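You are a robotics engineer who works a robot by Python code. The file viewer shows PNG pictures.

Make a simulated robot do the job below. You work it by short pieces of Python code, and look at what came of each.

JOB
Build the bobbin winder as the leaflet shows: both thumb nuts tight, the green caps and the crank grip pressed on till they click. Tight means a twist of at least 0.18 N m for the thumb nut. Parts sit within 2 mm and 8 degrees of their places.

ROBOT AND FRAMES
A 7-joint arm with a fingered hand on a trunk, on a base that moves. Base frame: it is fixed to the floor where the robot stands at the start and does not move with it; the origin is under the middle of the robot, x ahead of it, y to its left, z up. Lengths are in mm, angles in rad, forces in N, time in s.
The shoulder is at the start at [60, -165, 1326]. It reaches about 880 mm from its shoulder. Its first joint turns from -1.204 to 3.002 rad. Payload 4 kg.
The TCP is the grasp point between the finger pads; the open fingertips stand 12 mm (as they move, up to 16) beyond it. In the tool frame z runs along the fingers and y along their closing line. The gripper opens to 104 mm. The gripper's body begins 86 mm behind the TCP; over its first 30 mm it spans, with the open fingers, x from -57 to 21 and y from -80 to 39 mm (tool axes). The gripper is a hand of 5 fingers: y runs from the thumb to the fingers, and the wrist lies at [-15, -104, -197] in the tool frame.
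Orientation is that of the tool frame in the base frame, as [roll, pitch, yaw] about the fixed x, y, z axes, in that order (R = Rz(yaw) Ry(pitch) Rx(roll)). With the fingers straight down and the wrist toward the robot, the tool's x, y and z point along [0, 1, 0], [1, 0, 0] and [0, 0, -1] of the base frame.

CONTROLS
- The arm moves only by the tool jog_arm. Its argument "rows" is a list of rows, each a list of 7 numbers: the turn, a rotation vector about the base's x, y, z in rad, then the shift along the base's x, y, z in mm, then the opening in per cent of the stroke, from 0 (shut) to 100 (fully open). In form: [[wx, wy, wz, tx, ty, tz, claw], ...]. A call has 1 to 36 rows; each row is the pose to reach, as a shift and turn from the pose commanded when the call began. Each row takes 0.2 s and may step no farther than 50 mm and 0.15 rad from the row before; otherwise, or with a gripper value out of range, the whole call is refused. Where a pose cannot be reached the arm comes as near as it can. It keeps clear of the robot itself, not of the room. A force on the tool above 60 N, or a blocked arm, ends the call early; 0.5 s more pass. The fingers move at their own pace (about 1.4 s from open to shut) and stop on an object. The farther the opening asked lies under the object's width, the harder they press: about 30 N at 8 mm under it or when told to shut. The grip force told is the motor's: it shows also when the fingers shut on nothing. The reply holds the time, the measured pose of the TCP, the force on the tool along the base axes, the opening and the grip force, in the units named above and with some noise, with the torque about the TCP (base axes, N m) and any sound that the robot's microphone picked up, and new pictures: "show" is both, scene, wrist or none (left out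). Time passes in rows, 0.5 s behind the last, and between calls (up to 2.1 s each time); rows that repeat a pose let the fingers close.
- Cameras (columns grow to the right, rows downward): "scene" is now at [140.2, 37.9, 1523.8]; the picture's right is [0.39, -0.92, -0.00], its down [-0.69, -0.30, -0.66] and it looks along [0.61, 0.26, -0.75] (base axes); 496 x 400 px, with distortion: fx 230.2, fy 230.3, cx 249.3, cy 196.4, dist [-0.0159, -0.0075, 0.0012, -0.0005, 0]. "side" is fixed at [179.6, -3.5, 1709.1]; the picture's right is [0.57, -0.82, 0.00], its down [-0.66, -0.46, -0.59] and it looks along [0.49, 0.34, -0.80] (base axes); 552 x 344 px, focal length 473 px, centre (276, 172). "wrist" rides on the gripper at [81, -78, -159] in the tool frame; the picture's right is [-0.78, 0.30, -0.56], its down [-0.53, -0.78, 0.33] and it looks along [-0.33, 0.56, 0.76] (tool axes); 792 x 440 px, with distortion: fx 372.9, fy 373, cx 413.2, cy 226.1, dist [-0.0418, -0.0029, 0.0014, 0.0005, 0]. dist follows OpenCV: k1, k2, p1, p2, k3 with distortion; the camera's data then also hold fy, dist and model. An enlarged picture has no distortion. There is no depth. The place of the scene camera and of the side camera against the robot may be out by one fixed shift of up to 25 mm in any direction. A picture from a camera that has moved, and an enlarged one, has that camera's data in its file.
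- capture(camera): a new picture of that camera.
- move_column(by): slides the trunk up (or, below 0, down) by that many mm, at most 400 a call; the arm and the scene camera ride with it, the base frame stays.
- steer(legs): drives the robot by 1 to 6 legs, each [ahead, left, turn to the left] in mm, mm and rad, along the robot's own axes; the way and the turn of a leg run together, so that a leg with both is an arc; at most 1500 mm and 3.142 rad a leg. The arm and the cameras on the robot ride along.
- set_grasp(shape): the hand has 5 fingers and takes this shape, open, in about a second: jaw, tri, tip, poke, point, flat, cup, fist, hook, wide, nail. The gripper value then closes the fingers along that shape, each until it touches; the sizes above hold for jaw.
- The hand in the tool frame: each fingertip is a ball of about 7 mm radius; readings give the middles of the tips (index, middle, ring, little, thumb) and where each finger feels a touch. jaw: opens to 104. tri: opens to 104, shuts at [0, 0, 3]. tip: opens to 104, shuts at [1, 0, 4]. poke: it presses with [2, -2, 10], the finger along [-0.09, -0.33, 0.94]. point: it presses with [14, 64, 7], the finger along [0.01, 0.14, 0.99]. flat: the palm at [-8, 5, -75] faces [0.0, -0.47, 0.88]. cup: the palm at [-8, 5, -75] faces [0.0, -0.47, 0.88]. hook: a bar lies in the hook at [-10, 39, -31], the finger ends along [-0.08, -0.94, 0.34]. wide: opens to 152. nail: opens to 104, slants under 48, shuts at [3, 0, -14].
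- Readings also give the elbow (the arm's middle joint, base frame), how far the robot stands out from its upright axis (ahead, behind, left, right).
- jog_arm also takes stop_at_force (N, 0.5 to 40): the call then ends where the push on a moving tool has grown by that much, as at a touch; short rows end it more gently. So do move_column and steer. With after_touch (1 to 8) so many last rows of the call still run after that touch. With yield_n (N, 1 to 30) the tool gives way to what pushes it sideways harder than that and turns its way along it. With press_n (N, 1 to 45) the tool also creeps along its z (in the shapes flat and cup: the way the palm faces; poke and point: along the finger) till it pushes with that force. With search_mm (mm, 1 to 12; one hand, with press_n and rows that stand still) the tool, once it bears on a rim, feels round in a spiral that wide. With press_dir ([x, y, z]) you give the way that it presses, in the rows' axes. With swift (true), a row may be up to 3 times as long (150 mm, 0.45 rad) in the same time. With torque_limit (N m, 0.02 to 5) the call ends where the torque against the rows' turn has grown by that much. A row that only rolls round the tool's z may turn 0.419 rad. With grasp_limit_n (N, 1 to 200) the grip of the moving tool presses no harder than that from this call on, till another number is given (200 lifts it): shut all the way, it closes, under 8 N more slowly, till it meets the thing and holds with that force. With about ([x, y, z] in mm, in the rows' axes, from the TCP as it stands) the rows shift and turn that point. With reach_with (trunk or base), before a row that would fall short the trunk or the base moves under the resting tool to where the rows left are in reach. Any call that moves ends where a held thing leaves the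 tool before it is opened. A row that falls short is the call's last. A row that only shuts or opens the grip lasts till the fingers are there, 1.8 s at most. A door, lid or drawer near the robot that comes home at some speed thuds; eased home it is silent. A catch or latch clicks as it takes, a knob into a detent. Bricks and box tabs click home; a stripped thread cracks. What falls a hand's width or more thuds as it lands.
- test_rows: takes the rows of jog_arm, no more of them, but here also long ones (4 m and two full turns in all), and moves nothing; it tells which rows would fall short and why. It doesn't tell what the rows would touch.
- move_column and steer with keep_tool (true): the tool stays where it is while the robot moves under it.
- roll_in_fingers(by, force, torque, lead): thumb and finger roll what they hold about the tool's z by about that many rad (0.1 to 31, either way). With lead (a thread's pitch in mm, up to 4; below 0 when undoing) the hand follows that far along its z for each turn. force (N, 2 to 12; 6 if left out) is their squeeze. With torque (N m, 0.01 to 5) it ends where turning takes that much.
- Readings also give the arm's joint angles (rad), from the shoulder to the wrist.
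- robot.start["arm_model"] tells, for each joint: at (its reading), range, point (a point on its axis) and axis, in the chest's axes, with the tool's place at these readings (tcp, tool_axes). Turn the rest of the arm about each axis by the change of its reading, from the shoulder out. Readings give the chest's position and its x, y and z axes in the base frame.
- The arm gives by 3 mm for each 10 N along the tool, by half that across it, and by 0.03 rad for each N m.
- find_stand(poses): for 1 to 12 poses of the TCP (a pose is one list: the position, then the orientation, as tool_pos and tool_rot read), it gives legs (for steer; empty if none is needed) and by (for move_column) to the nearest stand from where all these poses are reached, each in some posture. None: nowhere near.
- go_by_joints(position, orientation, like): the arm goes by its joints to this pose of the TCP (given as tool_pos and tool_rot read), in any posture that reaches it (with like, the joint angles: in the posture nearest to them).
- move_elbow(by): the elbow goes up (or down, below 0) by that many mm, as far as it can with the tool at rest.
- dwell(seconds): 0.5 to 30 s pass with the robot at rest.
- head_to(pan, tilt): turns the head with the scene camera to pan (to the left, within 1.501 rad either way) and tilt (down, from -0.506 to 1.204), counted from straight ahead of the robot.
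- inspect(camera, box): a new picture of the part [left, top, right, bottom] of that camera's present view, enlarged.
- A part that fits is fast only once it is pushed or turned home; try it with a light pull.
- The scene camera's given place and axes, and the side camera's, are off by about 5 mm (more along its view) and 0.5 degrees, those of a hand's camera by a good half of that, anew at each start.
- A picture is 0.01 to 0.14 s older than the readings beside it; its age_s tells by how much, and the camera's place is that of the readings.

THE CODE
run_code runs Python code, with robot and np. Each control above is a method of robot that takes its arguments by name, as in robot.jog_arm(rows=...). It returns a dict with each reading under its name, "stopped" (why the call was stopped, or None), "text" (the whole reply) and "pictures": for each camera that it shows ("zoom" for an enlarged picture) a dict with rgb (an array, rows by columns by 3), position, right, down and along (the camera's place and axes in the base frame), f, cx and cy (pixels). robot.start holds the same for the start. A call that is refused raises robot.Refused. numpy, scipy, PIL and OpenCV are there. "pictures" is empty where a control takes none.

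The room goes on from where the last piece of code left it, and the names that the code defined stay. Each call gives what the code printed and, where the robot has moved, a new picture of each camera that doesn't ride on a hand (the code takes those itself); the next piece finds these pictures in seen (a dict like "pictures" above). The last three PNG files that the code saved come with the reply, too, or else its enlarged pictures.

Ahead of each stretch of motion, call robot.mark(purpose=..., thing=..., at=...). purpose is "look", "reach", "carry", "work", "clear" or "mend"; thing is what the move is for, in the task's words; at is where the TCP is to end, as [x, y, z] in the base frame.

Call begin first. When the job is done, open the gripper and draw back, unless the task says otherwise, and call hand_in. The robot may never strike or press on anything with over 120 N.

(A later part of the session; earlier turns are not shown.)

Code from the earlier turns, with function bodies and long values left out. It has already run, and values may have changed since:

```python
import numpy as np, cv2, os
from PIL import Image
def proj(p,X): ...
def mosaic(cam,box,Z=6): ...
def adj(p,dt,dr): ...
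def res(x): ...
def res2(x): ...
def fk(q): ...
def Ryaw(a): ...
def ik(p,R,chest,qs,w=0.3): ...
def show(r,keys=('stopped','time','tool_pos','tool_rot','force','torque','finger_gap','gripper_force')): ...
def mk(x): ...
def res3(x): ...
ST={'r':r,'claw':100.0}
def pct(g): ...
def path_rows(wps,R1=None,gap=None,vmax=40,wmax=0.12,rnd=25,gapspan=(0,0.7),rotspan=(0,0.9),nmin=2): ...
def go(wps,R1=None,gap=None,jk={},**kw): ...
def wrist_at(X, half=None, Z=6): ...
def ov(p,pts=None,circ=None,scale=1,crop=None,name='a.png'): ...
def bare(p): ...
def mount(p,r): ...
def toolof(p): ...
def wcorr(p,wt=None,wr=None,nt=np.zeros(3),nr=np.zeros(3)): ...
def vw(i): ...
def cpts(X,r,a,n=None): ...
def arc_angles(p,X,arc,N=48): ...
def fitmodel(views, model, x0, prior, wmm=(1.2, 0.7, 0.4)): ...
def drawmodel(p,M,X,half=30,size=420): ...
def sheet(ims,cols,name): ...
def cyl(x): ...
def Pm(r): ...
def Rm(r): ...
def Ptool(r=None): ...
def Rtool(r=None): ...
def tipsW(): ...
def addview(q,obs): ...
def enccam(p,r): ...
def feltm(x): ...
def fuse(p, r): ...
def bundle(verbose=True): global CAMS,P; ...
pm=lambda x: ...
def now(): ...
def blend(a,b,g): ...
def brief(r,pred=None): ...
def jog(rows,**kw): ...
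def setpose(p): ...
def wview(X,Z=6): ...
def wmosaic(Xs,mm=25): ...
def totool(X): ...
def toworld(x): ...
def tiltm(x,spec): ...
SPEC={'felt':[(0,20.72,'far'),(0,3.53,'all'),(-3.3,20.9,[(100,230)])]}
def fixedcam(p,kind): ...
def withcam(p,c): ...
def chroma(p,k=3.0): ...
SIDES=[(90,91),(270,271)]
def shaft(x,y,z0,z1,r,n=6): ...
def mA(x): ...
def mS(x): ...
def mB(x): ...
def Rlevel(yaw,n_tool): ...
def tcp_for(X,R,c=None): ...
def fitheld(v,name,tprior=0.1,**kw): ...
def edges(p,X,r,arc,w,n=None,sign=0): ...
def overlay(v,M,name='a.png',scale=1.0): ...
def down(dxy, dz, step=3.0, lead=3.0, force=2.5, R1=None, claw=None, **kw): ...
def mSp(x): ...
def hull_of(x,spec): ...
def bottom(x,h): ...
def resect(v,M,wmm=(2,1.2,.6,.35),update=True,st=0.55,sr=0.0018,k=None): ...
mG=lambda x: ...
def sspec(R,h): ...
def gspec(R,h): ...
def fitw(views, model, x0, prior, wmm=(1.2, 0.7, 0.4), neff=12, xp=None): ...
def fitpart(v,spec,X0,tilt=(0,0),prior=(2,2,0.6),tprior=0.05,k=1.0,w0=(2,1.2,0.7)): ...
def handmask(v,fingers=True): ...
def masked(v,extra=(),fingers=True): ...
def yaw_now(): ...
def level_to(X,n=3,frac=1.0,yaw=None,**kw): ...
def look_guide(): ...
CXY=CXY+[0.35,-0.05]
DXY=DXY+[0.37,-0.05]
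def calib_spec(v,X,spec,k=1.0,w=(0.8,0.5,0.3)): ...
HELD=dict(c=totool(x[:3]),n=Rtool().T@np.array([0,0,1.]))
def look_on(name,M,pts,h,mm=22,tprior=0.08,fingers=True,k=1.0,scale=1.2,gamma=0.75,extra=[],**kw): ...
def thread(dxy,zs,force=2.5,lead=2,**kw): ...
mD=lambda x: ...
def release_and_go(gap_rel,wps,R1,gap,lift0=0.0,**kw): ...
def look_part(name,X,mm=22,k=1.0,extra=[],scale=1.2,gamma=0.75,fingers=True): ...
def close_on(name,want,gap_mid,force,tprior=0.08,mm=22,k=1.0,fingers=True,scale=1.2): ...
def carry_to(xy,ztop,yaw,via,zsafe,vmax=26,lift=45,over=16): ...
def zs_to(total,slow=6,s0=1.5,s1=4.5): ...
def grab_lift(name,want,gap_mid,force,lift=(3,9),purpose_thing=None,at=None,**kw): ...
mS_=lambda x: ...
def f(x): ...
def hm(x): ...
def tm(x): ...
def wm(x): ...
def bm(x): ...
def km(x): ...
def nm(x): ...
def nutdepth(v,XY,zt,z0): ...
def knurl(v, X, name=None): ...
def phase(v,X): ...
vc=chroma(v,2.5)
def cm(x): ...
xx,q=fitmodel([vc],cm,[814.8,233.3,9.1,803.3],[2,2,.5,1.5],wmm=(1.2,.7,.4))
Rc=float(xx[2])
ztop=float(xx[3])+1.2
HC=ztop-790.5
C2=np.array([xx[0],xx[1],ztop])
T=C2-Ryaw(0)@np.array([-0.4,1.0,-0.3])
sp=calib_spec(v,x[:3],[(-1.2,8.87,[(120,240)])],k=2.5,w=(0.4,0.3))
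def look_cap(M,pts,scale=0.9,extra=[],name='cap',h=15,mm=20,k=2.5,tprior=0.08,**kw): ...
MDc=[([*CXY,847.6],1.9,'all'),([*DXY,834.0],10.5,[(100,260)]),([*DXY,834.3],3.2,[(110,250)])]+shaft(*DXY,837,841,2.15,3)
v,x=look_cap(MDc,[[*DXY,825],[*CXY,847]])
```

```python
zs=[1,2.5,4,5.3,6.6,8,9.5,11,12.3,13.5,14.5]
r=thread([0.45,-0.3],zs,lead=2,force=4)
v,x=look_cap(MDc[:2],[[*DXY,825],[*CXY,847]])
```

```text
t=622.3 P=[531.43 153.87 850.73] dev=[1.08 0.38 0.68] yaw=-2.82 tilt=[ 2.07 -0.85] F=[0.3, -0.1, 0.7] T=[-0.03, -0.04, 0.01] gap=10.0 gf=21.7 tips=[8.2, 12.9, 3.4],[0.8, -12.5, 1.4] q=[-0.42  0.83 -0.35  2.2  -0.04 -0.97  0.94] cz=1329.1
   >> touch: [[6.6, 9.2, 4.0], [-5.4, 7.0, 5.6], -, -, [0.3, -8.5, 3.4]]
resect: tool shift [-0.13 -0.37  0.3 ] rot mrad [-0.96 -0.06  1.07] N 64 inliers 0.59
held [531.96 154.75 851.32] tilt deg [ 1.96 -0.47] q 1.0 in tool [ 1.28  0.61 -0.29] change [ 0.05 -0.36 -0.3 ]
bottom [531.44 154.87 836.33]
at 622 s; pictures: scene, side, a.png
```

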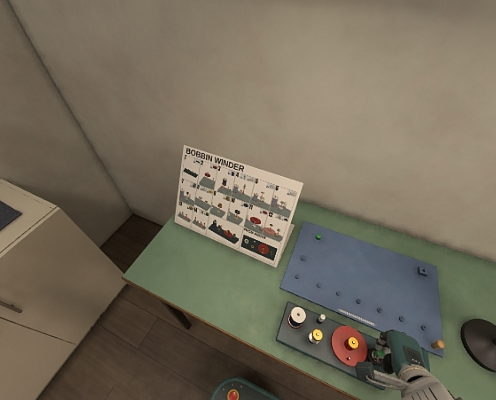

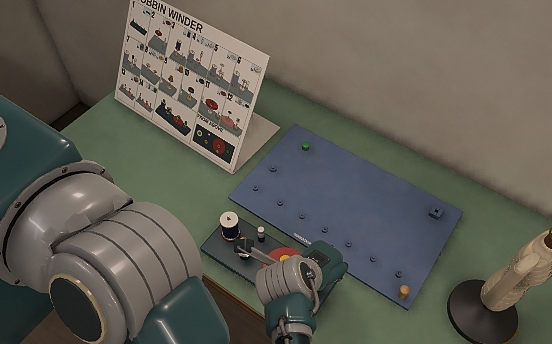

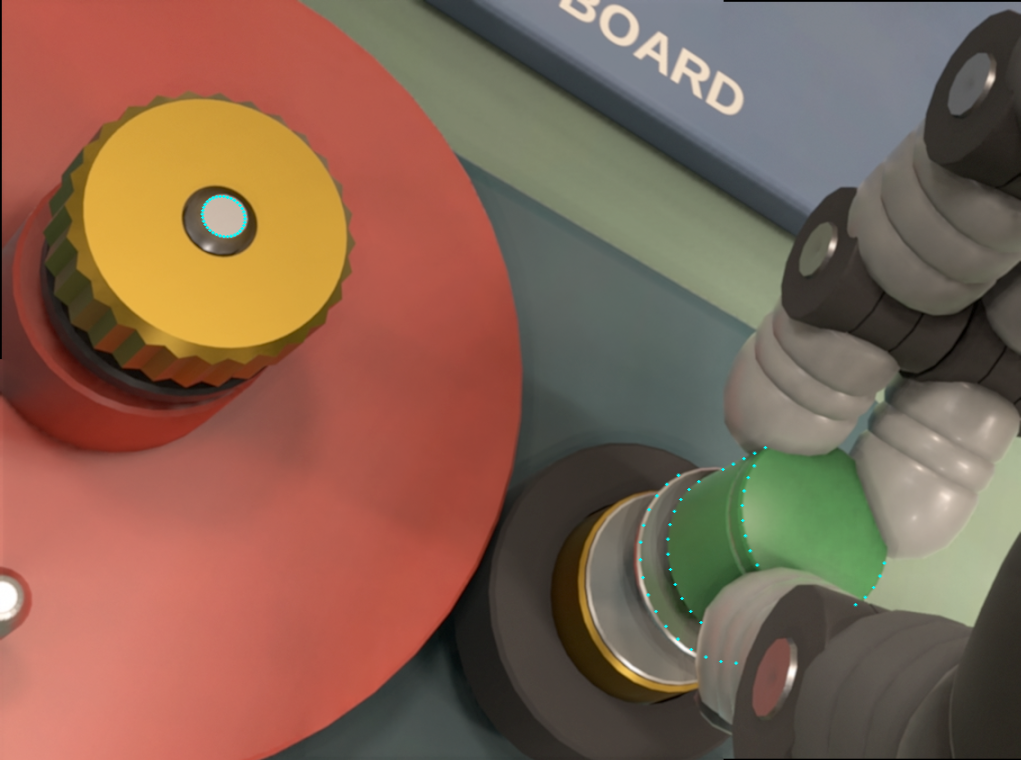

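```python
robot.mark(purpose='work',thing='press the green cap on D till it clicks',at=[531.3,153.5,849.3])
r=thread([-0.2,0.1],list(np.arange(1,8.1,1.0)),lead=2,force=18); print(r['text'])
v,x=look_cap(MDc[:2],[[*DXY,825],[*CXY,847]])
```

```text
t=624.1 P=[532.26 154.81 849.11] dev=[1.16 1.21 6.09] yaw=-2.87 tilt=[ 2.79 -0.71] F=[-1.3, -0.6, 11.9] T=[-0.03, -0.04, -0.02] gap=9.9 gf=22.0 tips=[8.3, 11.5, 4.2],[0.1, -13.5, 1.2] q=[-0.43  0.82 -0.35  2.19 -0.05 -0.95  0.94] cz=1328.7
   >> touch: [[5.4, 8.3, 3.1], [-3.9, 7.2, 6.0], -, -, [1.3, -8.8, 2.7]]
   >> heard: snap
time: 624.1
tool_pos: [533.0, 153.6, 850.2]
tool_rot: [3.092, 0.011, 1.52]
force: [-1.3, -0.6, 11.9]
torque: [-0.03, -0.04, -0.02]
finger_gap: 9.9
gripper_force: 22.0
shape: tri
fingertips: [[8.3, 11.5, 4.2], [-7.7, 9.9, 3.6], [-25.7, -5.3, -65.8], [-37.1, -4.2, -70.7], [0.1, -13.5, 1.2]]
touch: [[5.4, 8.3, 3.1], [-3.9, 7.2, 6.0], -, -, [1.3, -8.8, 2.7]]
joint angles: [-0.433, 0.822, -0.351, 2.19, -0.054, -0.951, 0.942]
elbow: [167.9, -41.5, 1103.2]
joints allow a turn about the tool's z of: [2.094, -0.873]
trunk travel left (down, up): [-824.0, 86.0]
robot x, y, heading: [191.2, 372.1, 0.0]
stands out: [392.0, 240.0, 240.0, 492.0]
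chest position: [186.7, 367.1, 1328.7]
chest axes: [[1.0, 0.0038, 0.0009], [-0.0038, 1.0, 0.0026], [-0.0009, -0.0026, 1.0]]
head pan, tilt: [0.405, 0.85]
heard: snap
resect: tool shift [ 0.16  0.08 -0.07] rot mrad [ 0.41  0.09 -0.63] N 31 inliers 0.65
held [532.69 155.94 850.02] tilt deg [ 0.89 -0.68] q 0.95 in tool [ 1.06  0.27 -0.97] change [-0.22 -0.34 -0.68]
bottom [532.46 156.12 835.02]
at 624 s; pictures: scene, side, a.png
```

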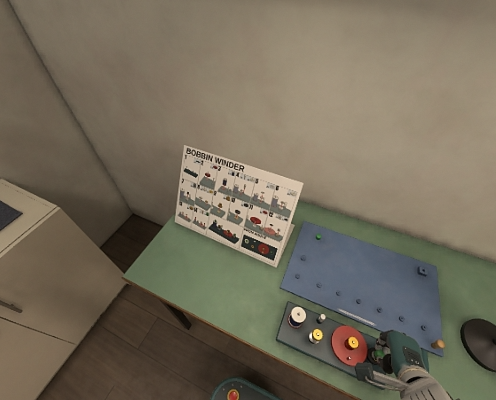

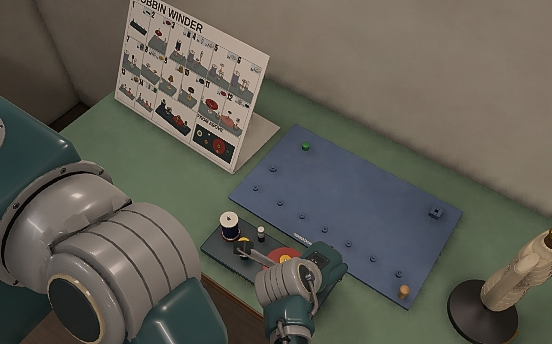

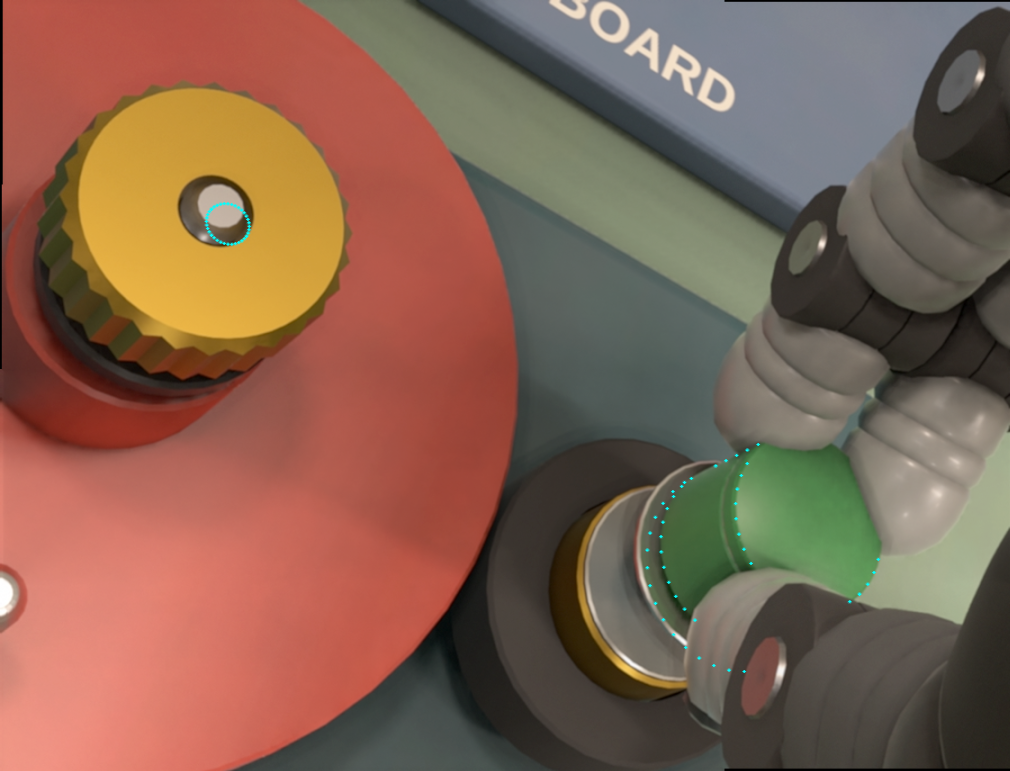

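```python
robot.mark(purpose='work',thing='light pull on the green cap on D',at=[531.3,153.5,850.2])
r=jog([[0,0,0,0,0,z,0] for z in (2.5,4.8,6.3,6.3,6.3)])
ST['pose']=now()
v,x=look_cap(MDc[:2],[[*DXY,825],[*CXY,847]])
```

```text
t=625.2 P=[531.26 153.03 849.94] dev=[-1.15 -1.85 -5.41] yaw=-3.00 tilt=[ 2.35 -0.66] F=[0.4, 0.0, 0.5] T=[0.02, -0.04, -0.01] gap=9.9 gf=21.8 tips=[7.9, 12.2, 4.0],[0.1, -13.5, 1.2] q=[-0.43  0.82 -0.35  2.2  -0.05 -0.96  0.94] cz=1330.1
   >> mean force: [-0.46, -0.11, 1.54]
   >> touch: [[6.2, 8.1, 4.2], [-4.1, 6.9, 6.3], -, -, [0.9, -8.2, 2.8]]
resect: tool shift [-0.29  0.52 -0.25] rot mrad [-0.85 -0.07  1.18] N 64 inliers 0.59
held [531.13 154.99 850.51] tilt deg [-0.17 -0.19] q 0.95 in tool [ 1.43  0.12 -0.84] change [ 0.37 -0.15  0.13]
bottom [531.17 155.04 835.51]
at 625 s; pictures: scene, side, a.png
```

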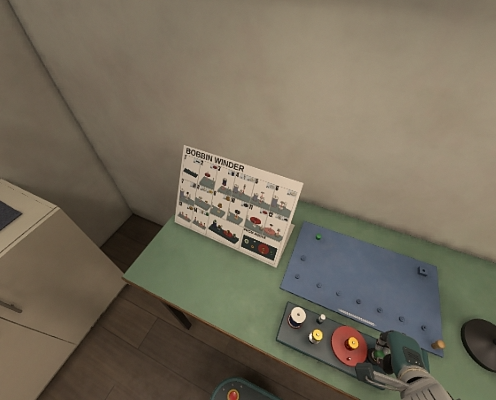

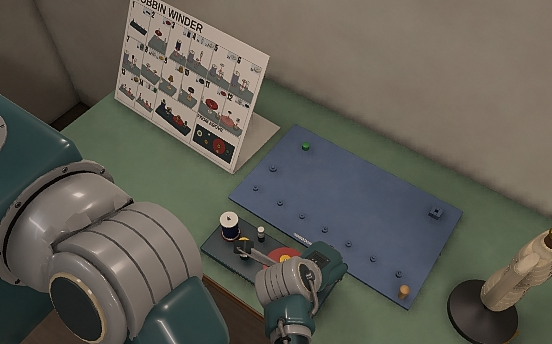

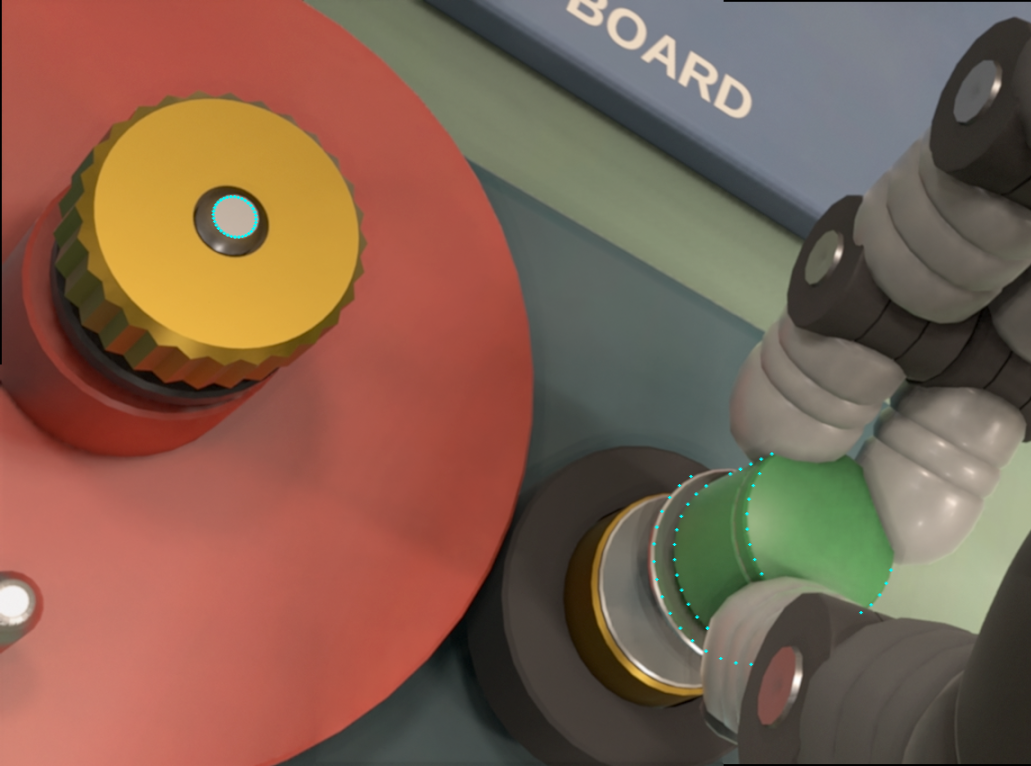

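```python
r=jog([[0,0,0,0,0,z,0] for z in (1.2,2.2,2.2,2.2)])
ST['pose']=now()
v,x=look_cap(MDc[:2],[[*DXY,825],[*CXY,847]],scale=0.6)
```

```text
t=626.1 P=[530.58 153.82 850.9 ] dev=[-0.78  0.52 -1.97] yaw=-2.98 tilt=[ 2.29 -0.71] F=[0.0, 0.5, -3.8] T=[-0.03, -0.02, -0.02] gap=9.8 gf=22.3 tips=[7.9, 12.2, 4.0],[0.1, -13.5, 1.2] q=[-0.44  0.83 -0.35  2.2  -0.04 -0.96  0.94] cz=1328.6
   >> mean force: [0.38, 0.39, -3.31]
   >> touch: [[6.1, 8.2, 4.0], [-4.4, 7.3, 6.2], -, -, [0.9, -7.8, 3.2]]
resect: tool shift [ 0.6  -0.57  0.39] rot mrad [-0.51 -0.1   0.63] N 64 inliers 0.52
held [531.   155.11 850.72] tilt deg [-0.04 -0.11] q 0.95 in tool [ 1.6   0.14 -0.42] change [0.17 0.03 0.41]
bottom [531.01 155.14 835.72]
at 626 s; pictures: scene, side, a.png
```

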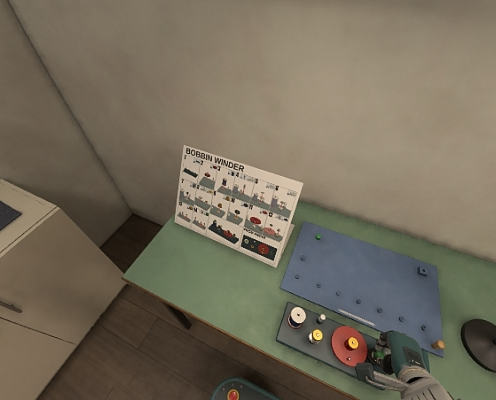

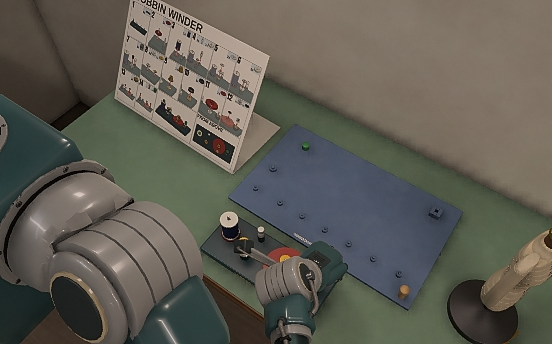

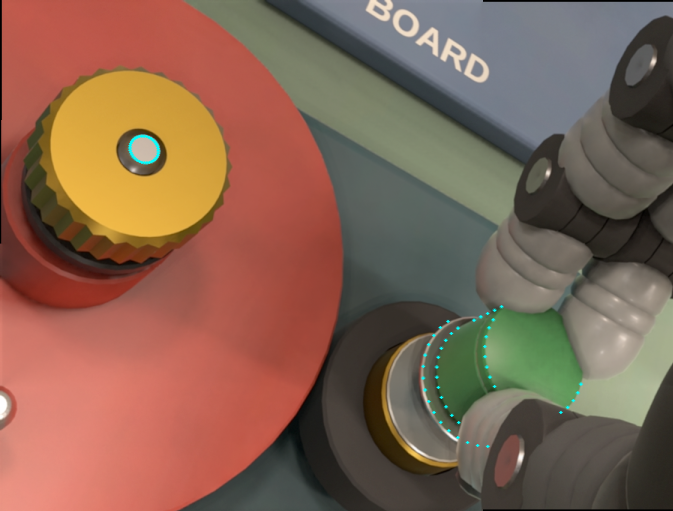

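```python
vp=wmosaic([[498.5,219,825],[*CXY,847]],16); vp=resect(vp,[([*CXY,847.6],1.9,'all')],update=False)
def pm(x): return [([x[0],x[1],x[2]],x[3],'all'),([x[0],x[1],816.3],x[4],[(110,250)])]+shaft(x[0],x[1],819,829,x[4],4)
u0=proj(vp,[[498.5,219,832.3]])[0]; print(u0)
overlay(vp,pm([498.5,219,832.3,1.8,3]),'b.png',1.3)
robot.mark(purpose='clear',thing='green cap on D',at=[531.2,153.3,878])
r=jog([[0,0,0,0,0,-1,pct(26)],[0,0,0,0,0,0,pct(30)]])
GR=np.array([621.7,-0.5,826.7]); R1=Ryaw(-35); T=GR-R1@np.array([-0.4,0.8,17]); p=Ptool()
robot.mark(purpose='reach',thing='crank grip',at=list(map(float,T-[0,0,20])))
r=go([p+[0,0,26],[580,70,880],T+[0,0,18],T],R1,gap=36,vmax=32,rnd=20,gapspan=(0.2,0.6),rotspan=(0.12,0.85))
v=masked(wmosaic([GR,GR-[0,0,36]],22),fingers=False); overlay(v,[(GR-[0,0,5],11,'all'),([*GR[:2],790.5],7.5,'near')],'a.png',1.3)
```

```text
resect: tool shift [-0.   -0.06 -0.21] rot mrad [-0.12  0.11 -0.  ] N 48 inliers 0.56
[302.39 609.4 ]
t=627.0 P=[530.87 153.78 850.57] dev=[0.15 0.54 0.53] yaw=-2.99 tilt=[ 2.27 -0.7 ] F=[0.3, -0.3, 0.3] T=[-0.02, 0.01, -0.01] gap=18.2 gf=0.1 tips=[8.0, 16.4, 3.3],[-1.0, -16.8, 3.1] q=[-0.43  0.83 -0.35  2.2  -0.04 -0.96  0.94] cz=1328.7
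t=630.4 P=[621.76   0.61 844.3 ] dev=[0.97 0.64 1.21] yaw=-34.95 tilt=[-0.02  0.02] F=[0.7, 0.9, 0.6] T=[0.03, 0.01, 0.02] gap=36.8 gf=0.1 tips=[8.9, 25.8, 3.8],[0.2, -26.2, 2.8] q=[-0.2   0.8  -0.17  1.86  0.16 -1.12  1.1 ] cz=1328.8
at 630 s; pictures: scene, side, b.png, a.png
```

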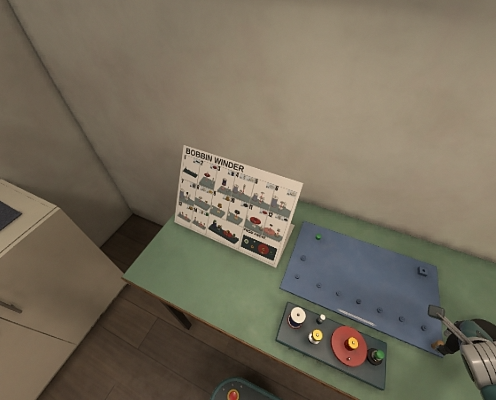

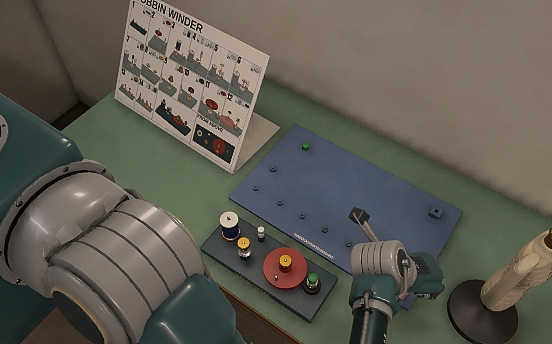

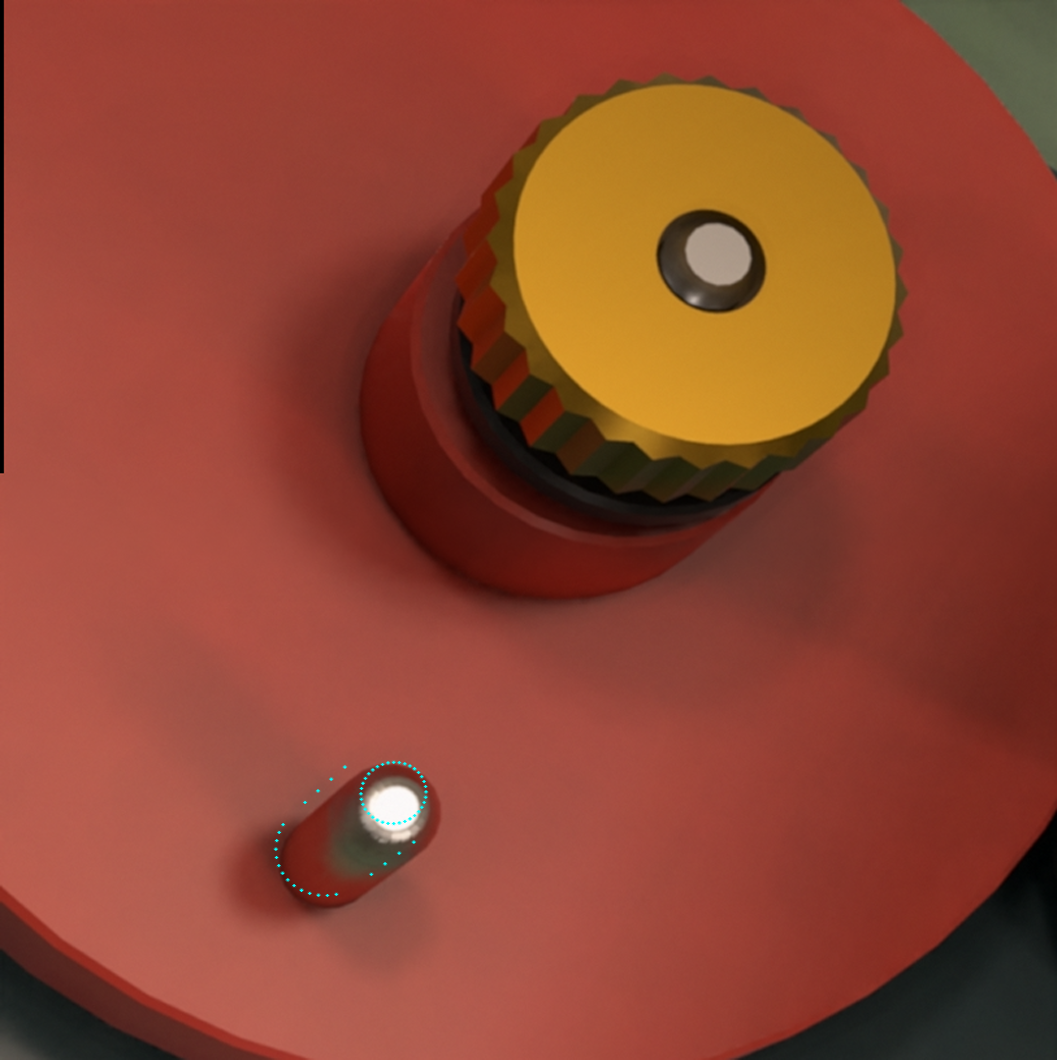

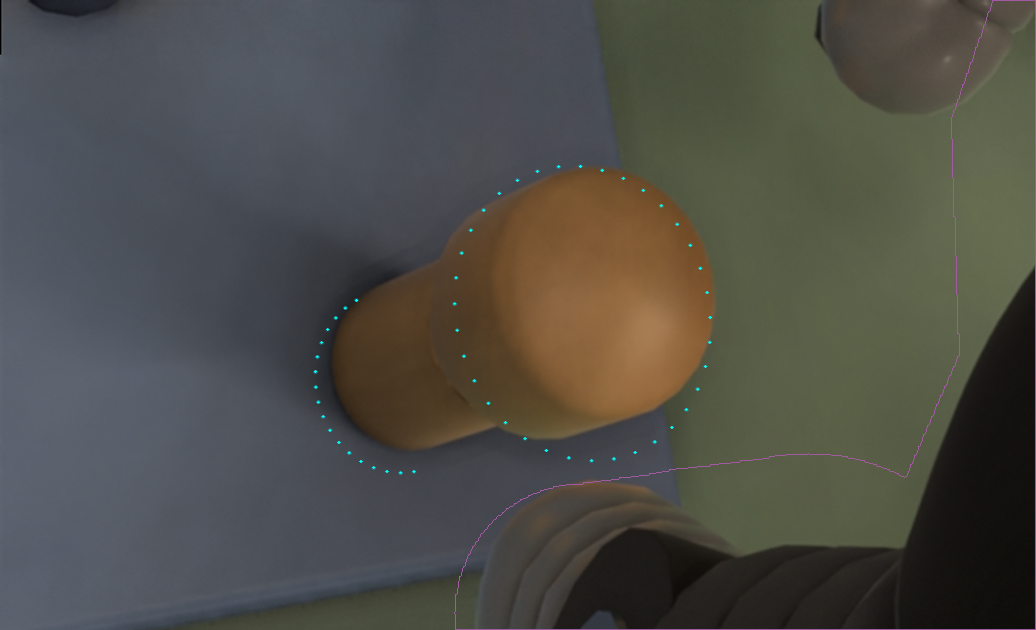

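```python
xp,q=fitmodel([chroma(vp,1.5)],pm,[497.7,218.7,832.3,1.7,3],[1,1,1,.3,.3],wmm=(.9,.6,.35)); print('pin',xp,q,np.hypot(*(xp[:2]-CXY))); 
im=overlay(vp,pm(xp),None,2.0); u=(proj(vp,[[*xp[:2],825]])[0]*2).astype(int); Image.fromarray(im[u[1]-220:u[1]+220,u[0]-260:u[0]+260]).save('b.png')
def gm(x):
    X,Y,rs,rh,z1,z2=x
    return [([X,Y,790.9],rs,[(100,260)])]+shaft(X,Y,795,803,rs,3)+[([X,Y,z1],rh,[(105,135),(225,255)]),([X,Y,z2],rh-0.25,[(-80,80)])]+shaft(X,Y,z1+1.5,z2-1.5,rh,3)
vc=chroma(v,2.5)
xg,q=fitmodel([vc],gm,[622.5,-1.5,7,10,814,824],[2,2,.6,.6,2,2],wmm=(1.5,1.0,.6,.4)); print('grip',xg,q); overlay(v,gm(xg),'a.png',1.3)
ims=[]
for i in (0,1,3):
    w=vw(i); u=proj(w,[[*xg[:2],810]])[0].astype(int); s=w['f']/np.linalg.norm(w['position']-GR); m=int(34*s)
    if 0<u[0]<w['rgb'].shape[1] and 0<u[1]<w['rgb'].shape[0]:
        k=420/(2*m); ww=dict(w,rgb=w['rgb'][max(0,u[1]-m):u[1]+m,max(0,u[0]-m):u[0]+m],cx=w['cx']-max(0,u[0]-m),cy=w['cy']-max(0,u[1]-m)); ims.append(cv2.resize(overlay(ww,gm(xg),None,k),(420,420)))
Image.fromarray(np.hstack(ims)).save('c.png')
```

```text
pin [497.81 218.46 830.8    1.72   2.94] 0.6533333333333333 33.64488128116347
grip [622.8   -1.54   7.     9.47 813.31 823.85] 0.96875
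at 630 s; pictures: b.png, a.png, c.png
```

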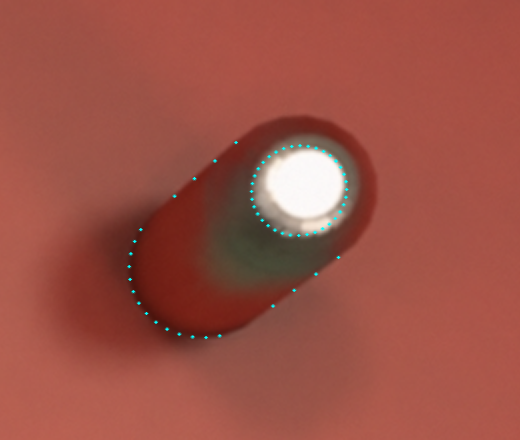

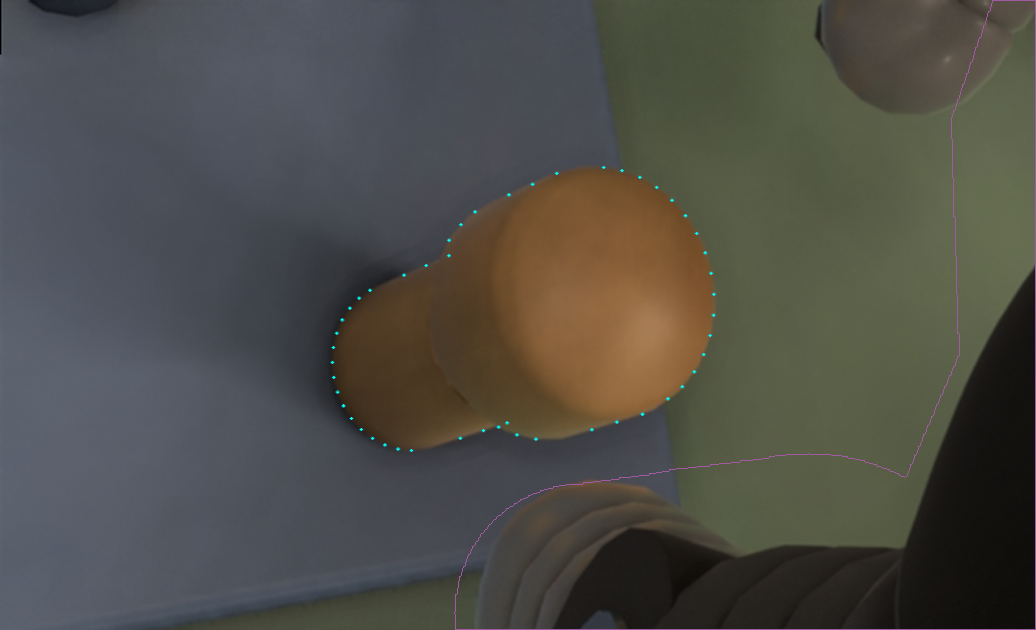

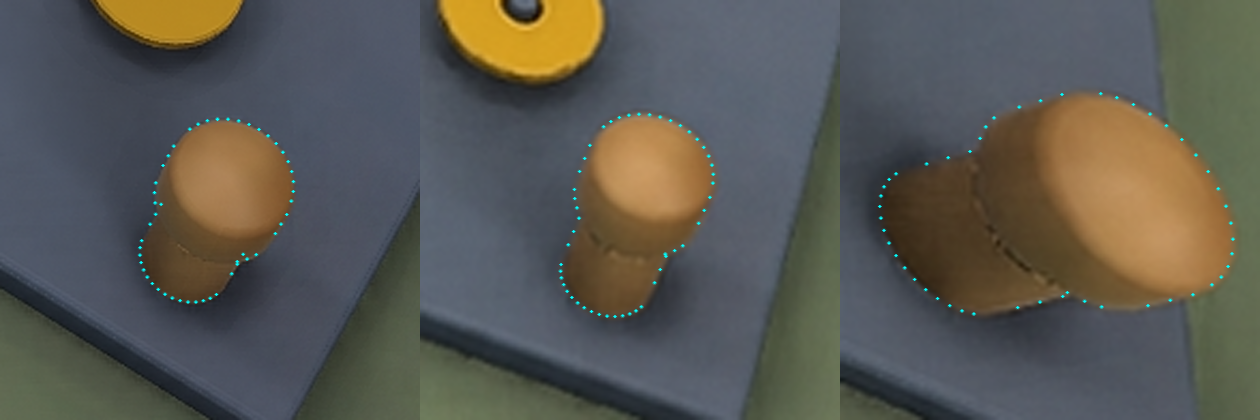

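```python
PXY=xp[:2].copy(); ZG=826.5
SPEC['grip']=[(790.9-ZG,7.0,[(100,260)])]+[(z-ZG,7.0,SIDES) for z in (795,799,803)]+[(813.31-ZG,9.47,[(105,135),(225,255)]),(823.85-ZG,9.22,[(-80,80)])]+[(z-ZG,9.47,SIDES) for z in (815,818.5,822)]
GR=np.array([xg[0],xg[1],ZG]); T=GR-Ryaw(-35)@np.array([-0.2,0.6,-3.0])
r=go([T],Ryaw(-35),gap=31,vmax=7,gapspan=(0,0.8),nmin=4)
v,x=look_part('grip',GR,mm=34,k=2.5,gamma=0.7,fingers=False,scale=1.0); print(ST['r']['fingertips'])
for yw in (-72,-80):
    rows=path_rows([Ptool()+[0,0,50],[*PXY,890],[*PXY,849]],Ryaw(yw),vmax=30); print(yw,robot.test_rows(rows=rows)['text'])
```

```text
t=631.5 P=[622.18  -1.53 823.32] dev=[-0.49 -1.   -0.36] yaw=-34.94 tilt=[-0.    0.03] F=[0.3, -0.7, 0.2] T=[0.01, -0.01, 0.01] gap=31.1 gf=0.1 tips=[9.0, 21.6, 4.1],[0.1, -23.1, 3.6] q=[-0.19  0.77 -0.18  1.8   0.13 -1.06  1.09] cz=1328.8
part [623.34  -0.87 826.83] 0.97 in tool [ 1.2   0.57 -3.51] tips mid [ 4.55 -0.75  3.85]
[[9.0, 21.6, 4.1], [-9.1, 22.1, 3.8], [-24.6, -6.6, -54.7], [-36.2, -8.1, -62.0], [0.1, -23.1, 3.6]]
-72 every row is in reach
fingertips at the last pose, as now bent (base frame): [[513.0, 201.0, 845.0], [496.0, 195.0, 845.0], [472.0, 218.0, 904.0], [461.0, 216.0, 911.0], [491.0, 241.0, 846.0]]
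-80 every row is in reach
fingertips at the last pose, as now bent (base frame): [[511.0, 199.0, 845.0], [493.0, 196.0, 845.0], [472.0, 222.0, 904.0], [461.0, 221.0, 911.0], [494.0, 242.0, 846.0]]
at 632 s; pictures: scene, side, a.png
```

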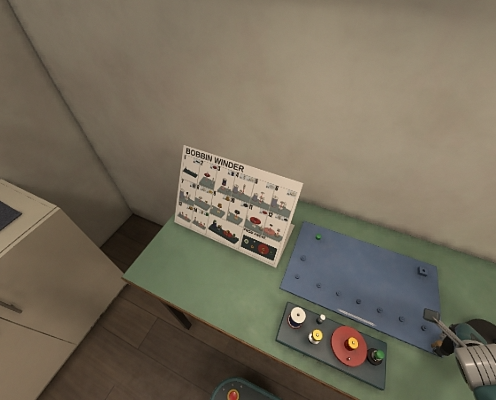

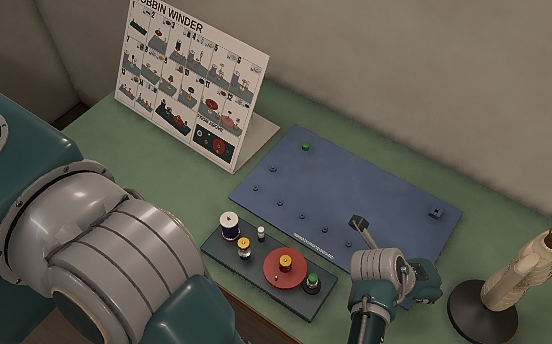

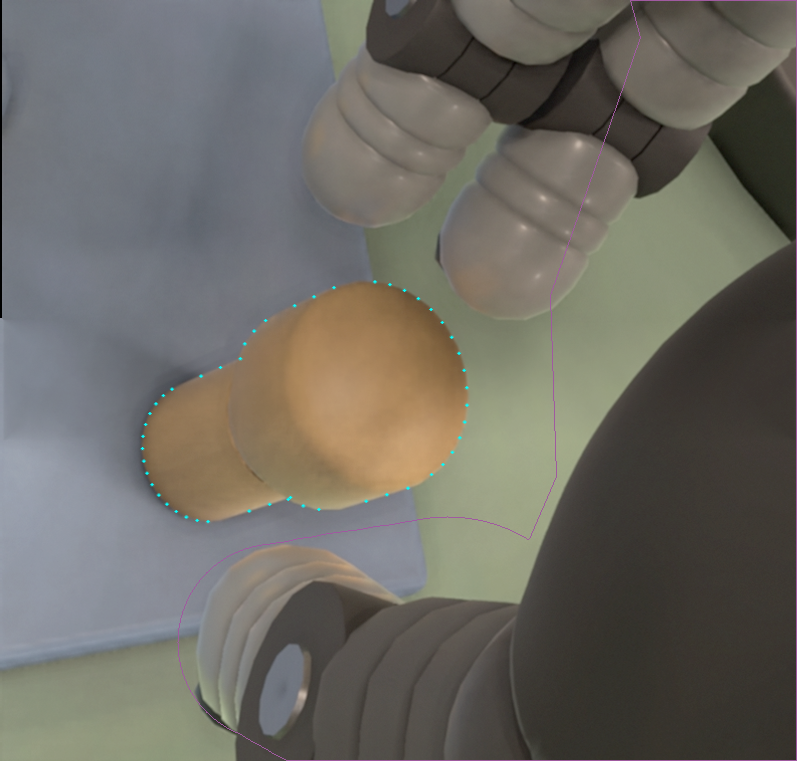

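```python
out=grab_lift('grip',[0.0,0.6,-3.6],21,20,purpose_thing="crank grip onto the wheel's pin",at=[float(PXY[0]),float(PXY[1]),850],k=2.5,mm=34,fingers=False,scale=1.0)
```

```text
t=632.8 P=[623.04  -0.3  823.39] dev=[0.39 0.46 0.32] yaw=-34.90 tilt=[-0.03  0.06] F=[0.3, -0.7, 0.5] T=[0.05, -0.03, 0.03] gap=12.3 gf=12.4 tips=[9.6, 9.9, 3.8],[-0.6, -17.7, 3.1] q=[-0.19  0.77 -0.18  1.8   0.13 -1.07  1.09] cz=1328.8
   >> touch: [[5.5, 5.1, 5.7], -, -, -, [0.1, -9.7, 3.4]]
held [621.53   0.64 826.72] tilt deg [-1.27  1.26] q 0.98 in tool [-0.09 -1.78 -3.33] change [ 0.21 -2.35  0.11]
t=633.7 P=[622.72  -0.78 832.25] dev=[-0.64 -0.97 -0.29] yaw=-34.89 tilt=[-0.03  0.08] F=[0.4, 0.3, 0.0] T=[0.0, 0.0, 0.02] gap=10.9 gf=13.8 tips=[9.3, 11.3, 4.5],[1.1, -13.3, 1.5] q=[-0.19  0.78 -0.18  1.82  0.14 -1.09  1.09] cz=1328.8
   >> touch: [[5.9, 8.2, 3.4], [-5.6, 7.8, 4.6], -, -, [-0.4, -7.4, 3.3]]
held [622.08   0.13 835.7 ] tilt deg [-1.62 -1.34] q 0.85 in tool [ 0.39 -1.05 -3.45] change [ 0.48  0.73 -0.12]
bottom [622.2    0.23 831.7 ]
at 634 s; pictures: scene, side, a.png
```

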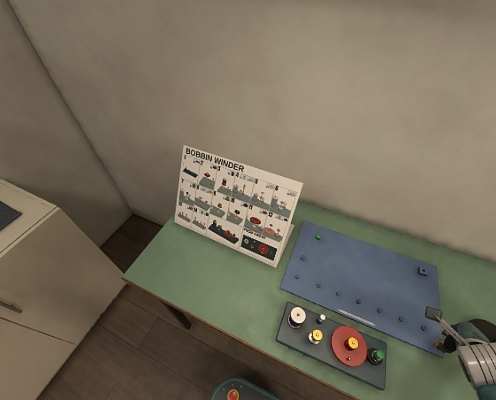

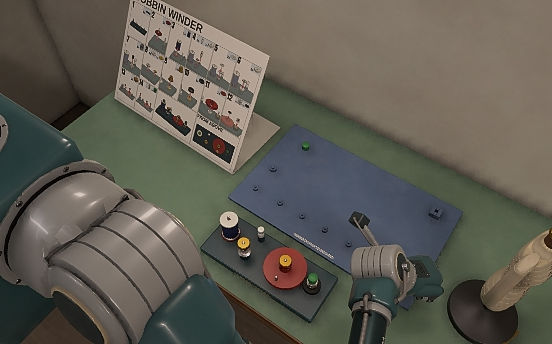

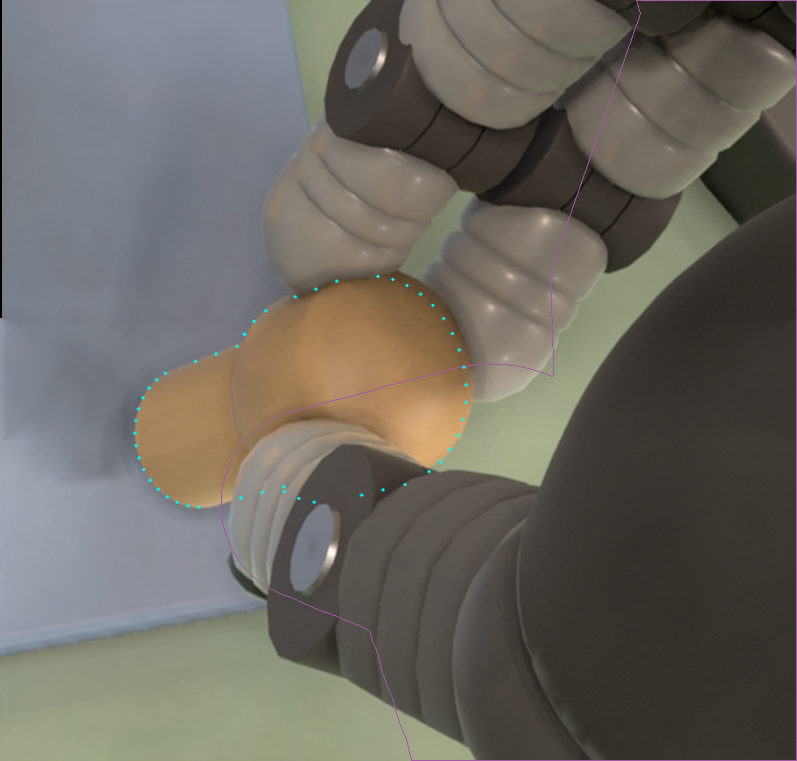

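```python
SPEC['grip']=[(790.9-ZG,7.0,[(100,260)])]+[(z-ZG,7.0,[(90,91)]) for z in (794,797,800,803)]+[(793-ZG,7.0,[(270,271)])]+[(813.31-ZG,9.47,[(105,135)]),(823.85-ZG,9.22,[(-70,70)])]+[(z-ZG,9.47,[(90,91)]) for z in (815,)]
HELD['c']=HELD['c']+[-0.3,0.9,0]
v,x=look_cap([],[],name='grip',h=36,mm=34,scale=0.9)
v,x=look_cap([],[],name='grip',h=36,mm=34,scale=0.9); Image.open('a.png').save('b.png')
r=carry_to(PXY,872.5,-75,[560,110],900,vmax=26,lift=45,over=22)
MP=[([*PXY,816.3],2.94,[(105,255)])]+shaft(*PXY,818,826,2.94,4)+[([*CXY,847.6],1.9,'all'),([*CXY,846.6],11.63,[(120,240)])]
v,x=look_cap(MP,[[*PXY,816],[*CXY,847]],name='grip',h=36,mm=20,scale=1.1)
```

```text
held [622.86  -0.95 835.89] tilt deg [-0.21 -3.48] q 0.96 in tool [-0.05  0.21 -3.65] change [-0.14  0.36 -0.19]
bottom [623.     1.24 799.96]
held [622.85  -0.89 835.97] tilt deg [-0.21 -3.43] q 0.96 in tool [-0.01  0.17 -3.72] change [ 0.04 -0.04 -0.08]
bottom [622.98   1.26 800.04]
t=637.6 P=[497.3  218.33 869.36] dev=[-0.64 -0.28  1.16] yaw=-74.97 tilt=[-2.39 -2.43] F=[0.5, 0.4, 0.0] T=[0.0, 0.02, -0.04] gap=10.8 gf=14.3 tips=[8.7, 11.0, 3.2],[0.1, -13.4, 1.7] q=[-0.26  0.06 -0.45  2.11 -0.77 -1.94  1.49] cz=1328.0
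   >> touch: [[5.2, 7.9, 4.2], [-6.8, 8.2, 4.5], -, -, [-1.2, -7.9, 3.5]]
resect: tool shift [-0.48 -0.15  0.1 ] rot mrad [ 0.11  0.62 -0.1 ] N 88 inliers 0.65
held [496.19 217.53 872.71] tilt deg [ 0.05 -0.63] q 0.92 in tool [-0.95  0.56 -3.19] change [-0.93  0.39  0.53]
bottom [496.16 217.93 836.71]
at 638 s; pictures: scene, side, b.png, a.png
```

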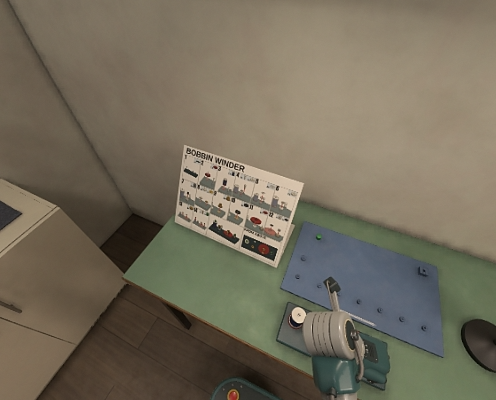

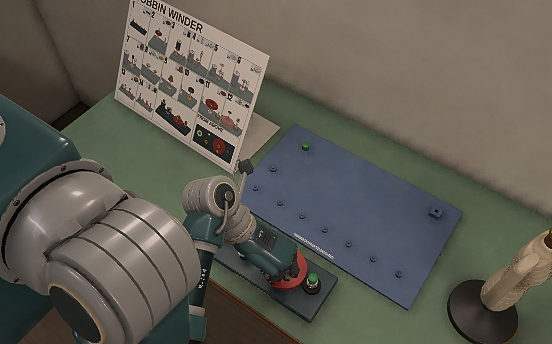

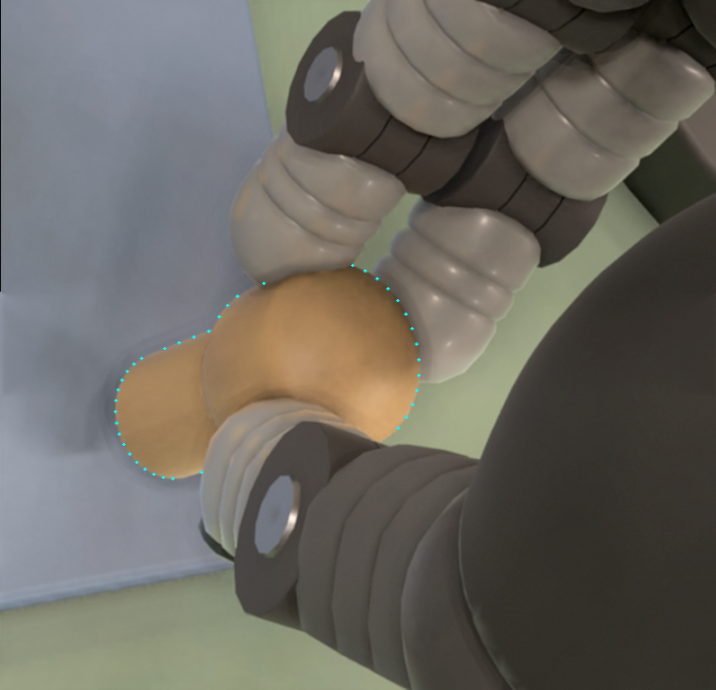

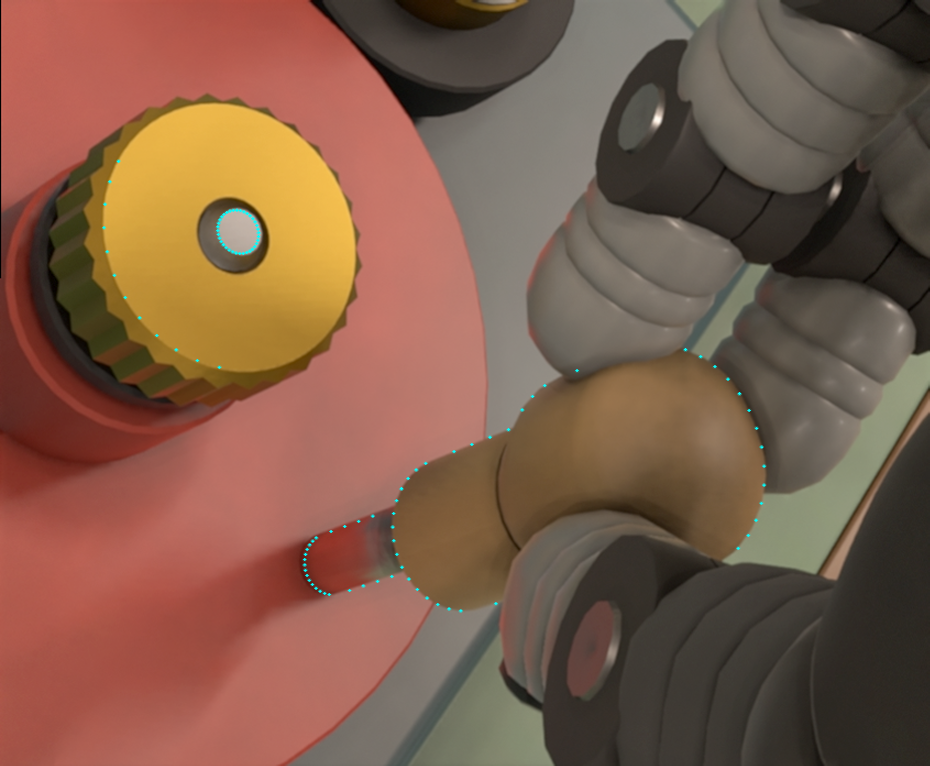

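```python
zs=[0.7,2,3.6,5.2,6.8,8.5,10.5,12.8,15,17,18.4,19.4]
r=thread([1.6,0.5],zs,lead=2,force=4)
v,x=look_cap(MP[-2:],[[*PXY,816],[*CXY,847]],name='grip',h=36,mm=20,scale=1.1,extra=[([*PXY,816.3],7,'near')])
```

```text
t=641.1 P=[498.42 219.18 849.56] dev=[-0.01  1.01 -0.98] yaw=-75.03 tilt=[-2.43 -2.48] F=[0.1, -0.2, 2.0] T=[-0.01, 0.01, 0.02] gap=10.9 gf=20.0 tips=[9.4, 9.6, 2.6],[-1.8, -13.9, 2.6] q=[-0.26  0.06 -0.44  2.05 -0.76 -1.88  1.53] cz=1328.0
   >> touch: [[5.4, 6.9, 4.7], [-6.3, 9.0, 5.4], -, -, [-1.2, -9.5, 2.9]]
resect: tool shift [-0.19 -0.4  -0.17] rot mrad [ 0.24 -0.01 -0.14] N 64 inliers 0.73
held [497.27 217.91 852.48] tilt deg [-0.79 -1.21] q 0.86 in tool [-1.31  0.69 -3.  ] change [-0.37  0.13  0.19]
bottom [497.76 218.66 816.49]
at 641 s; pictures: scene, side, a.png
```

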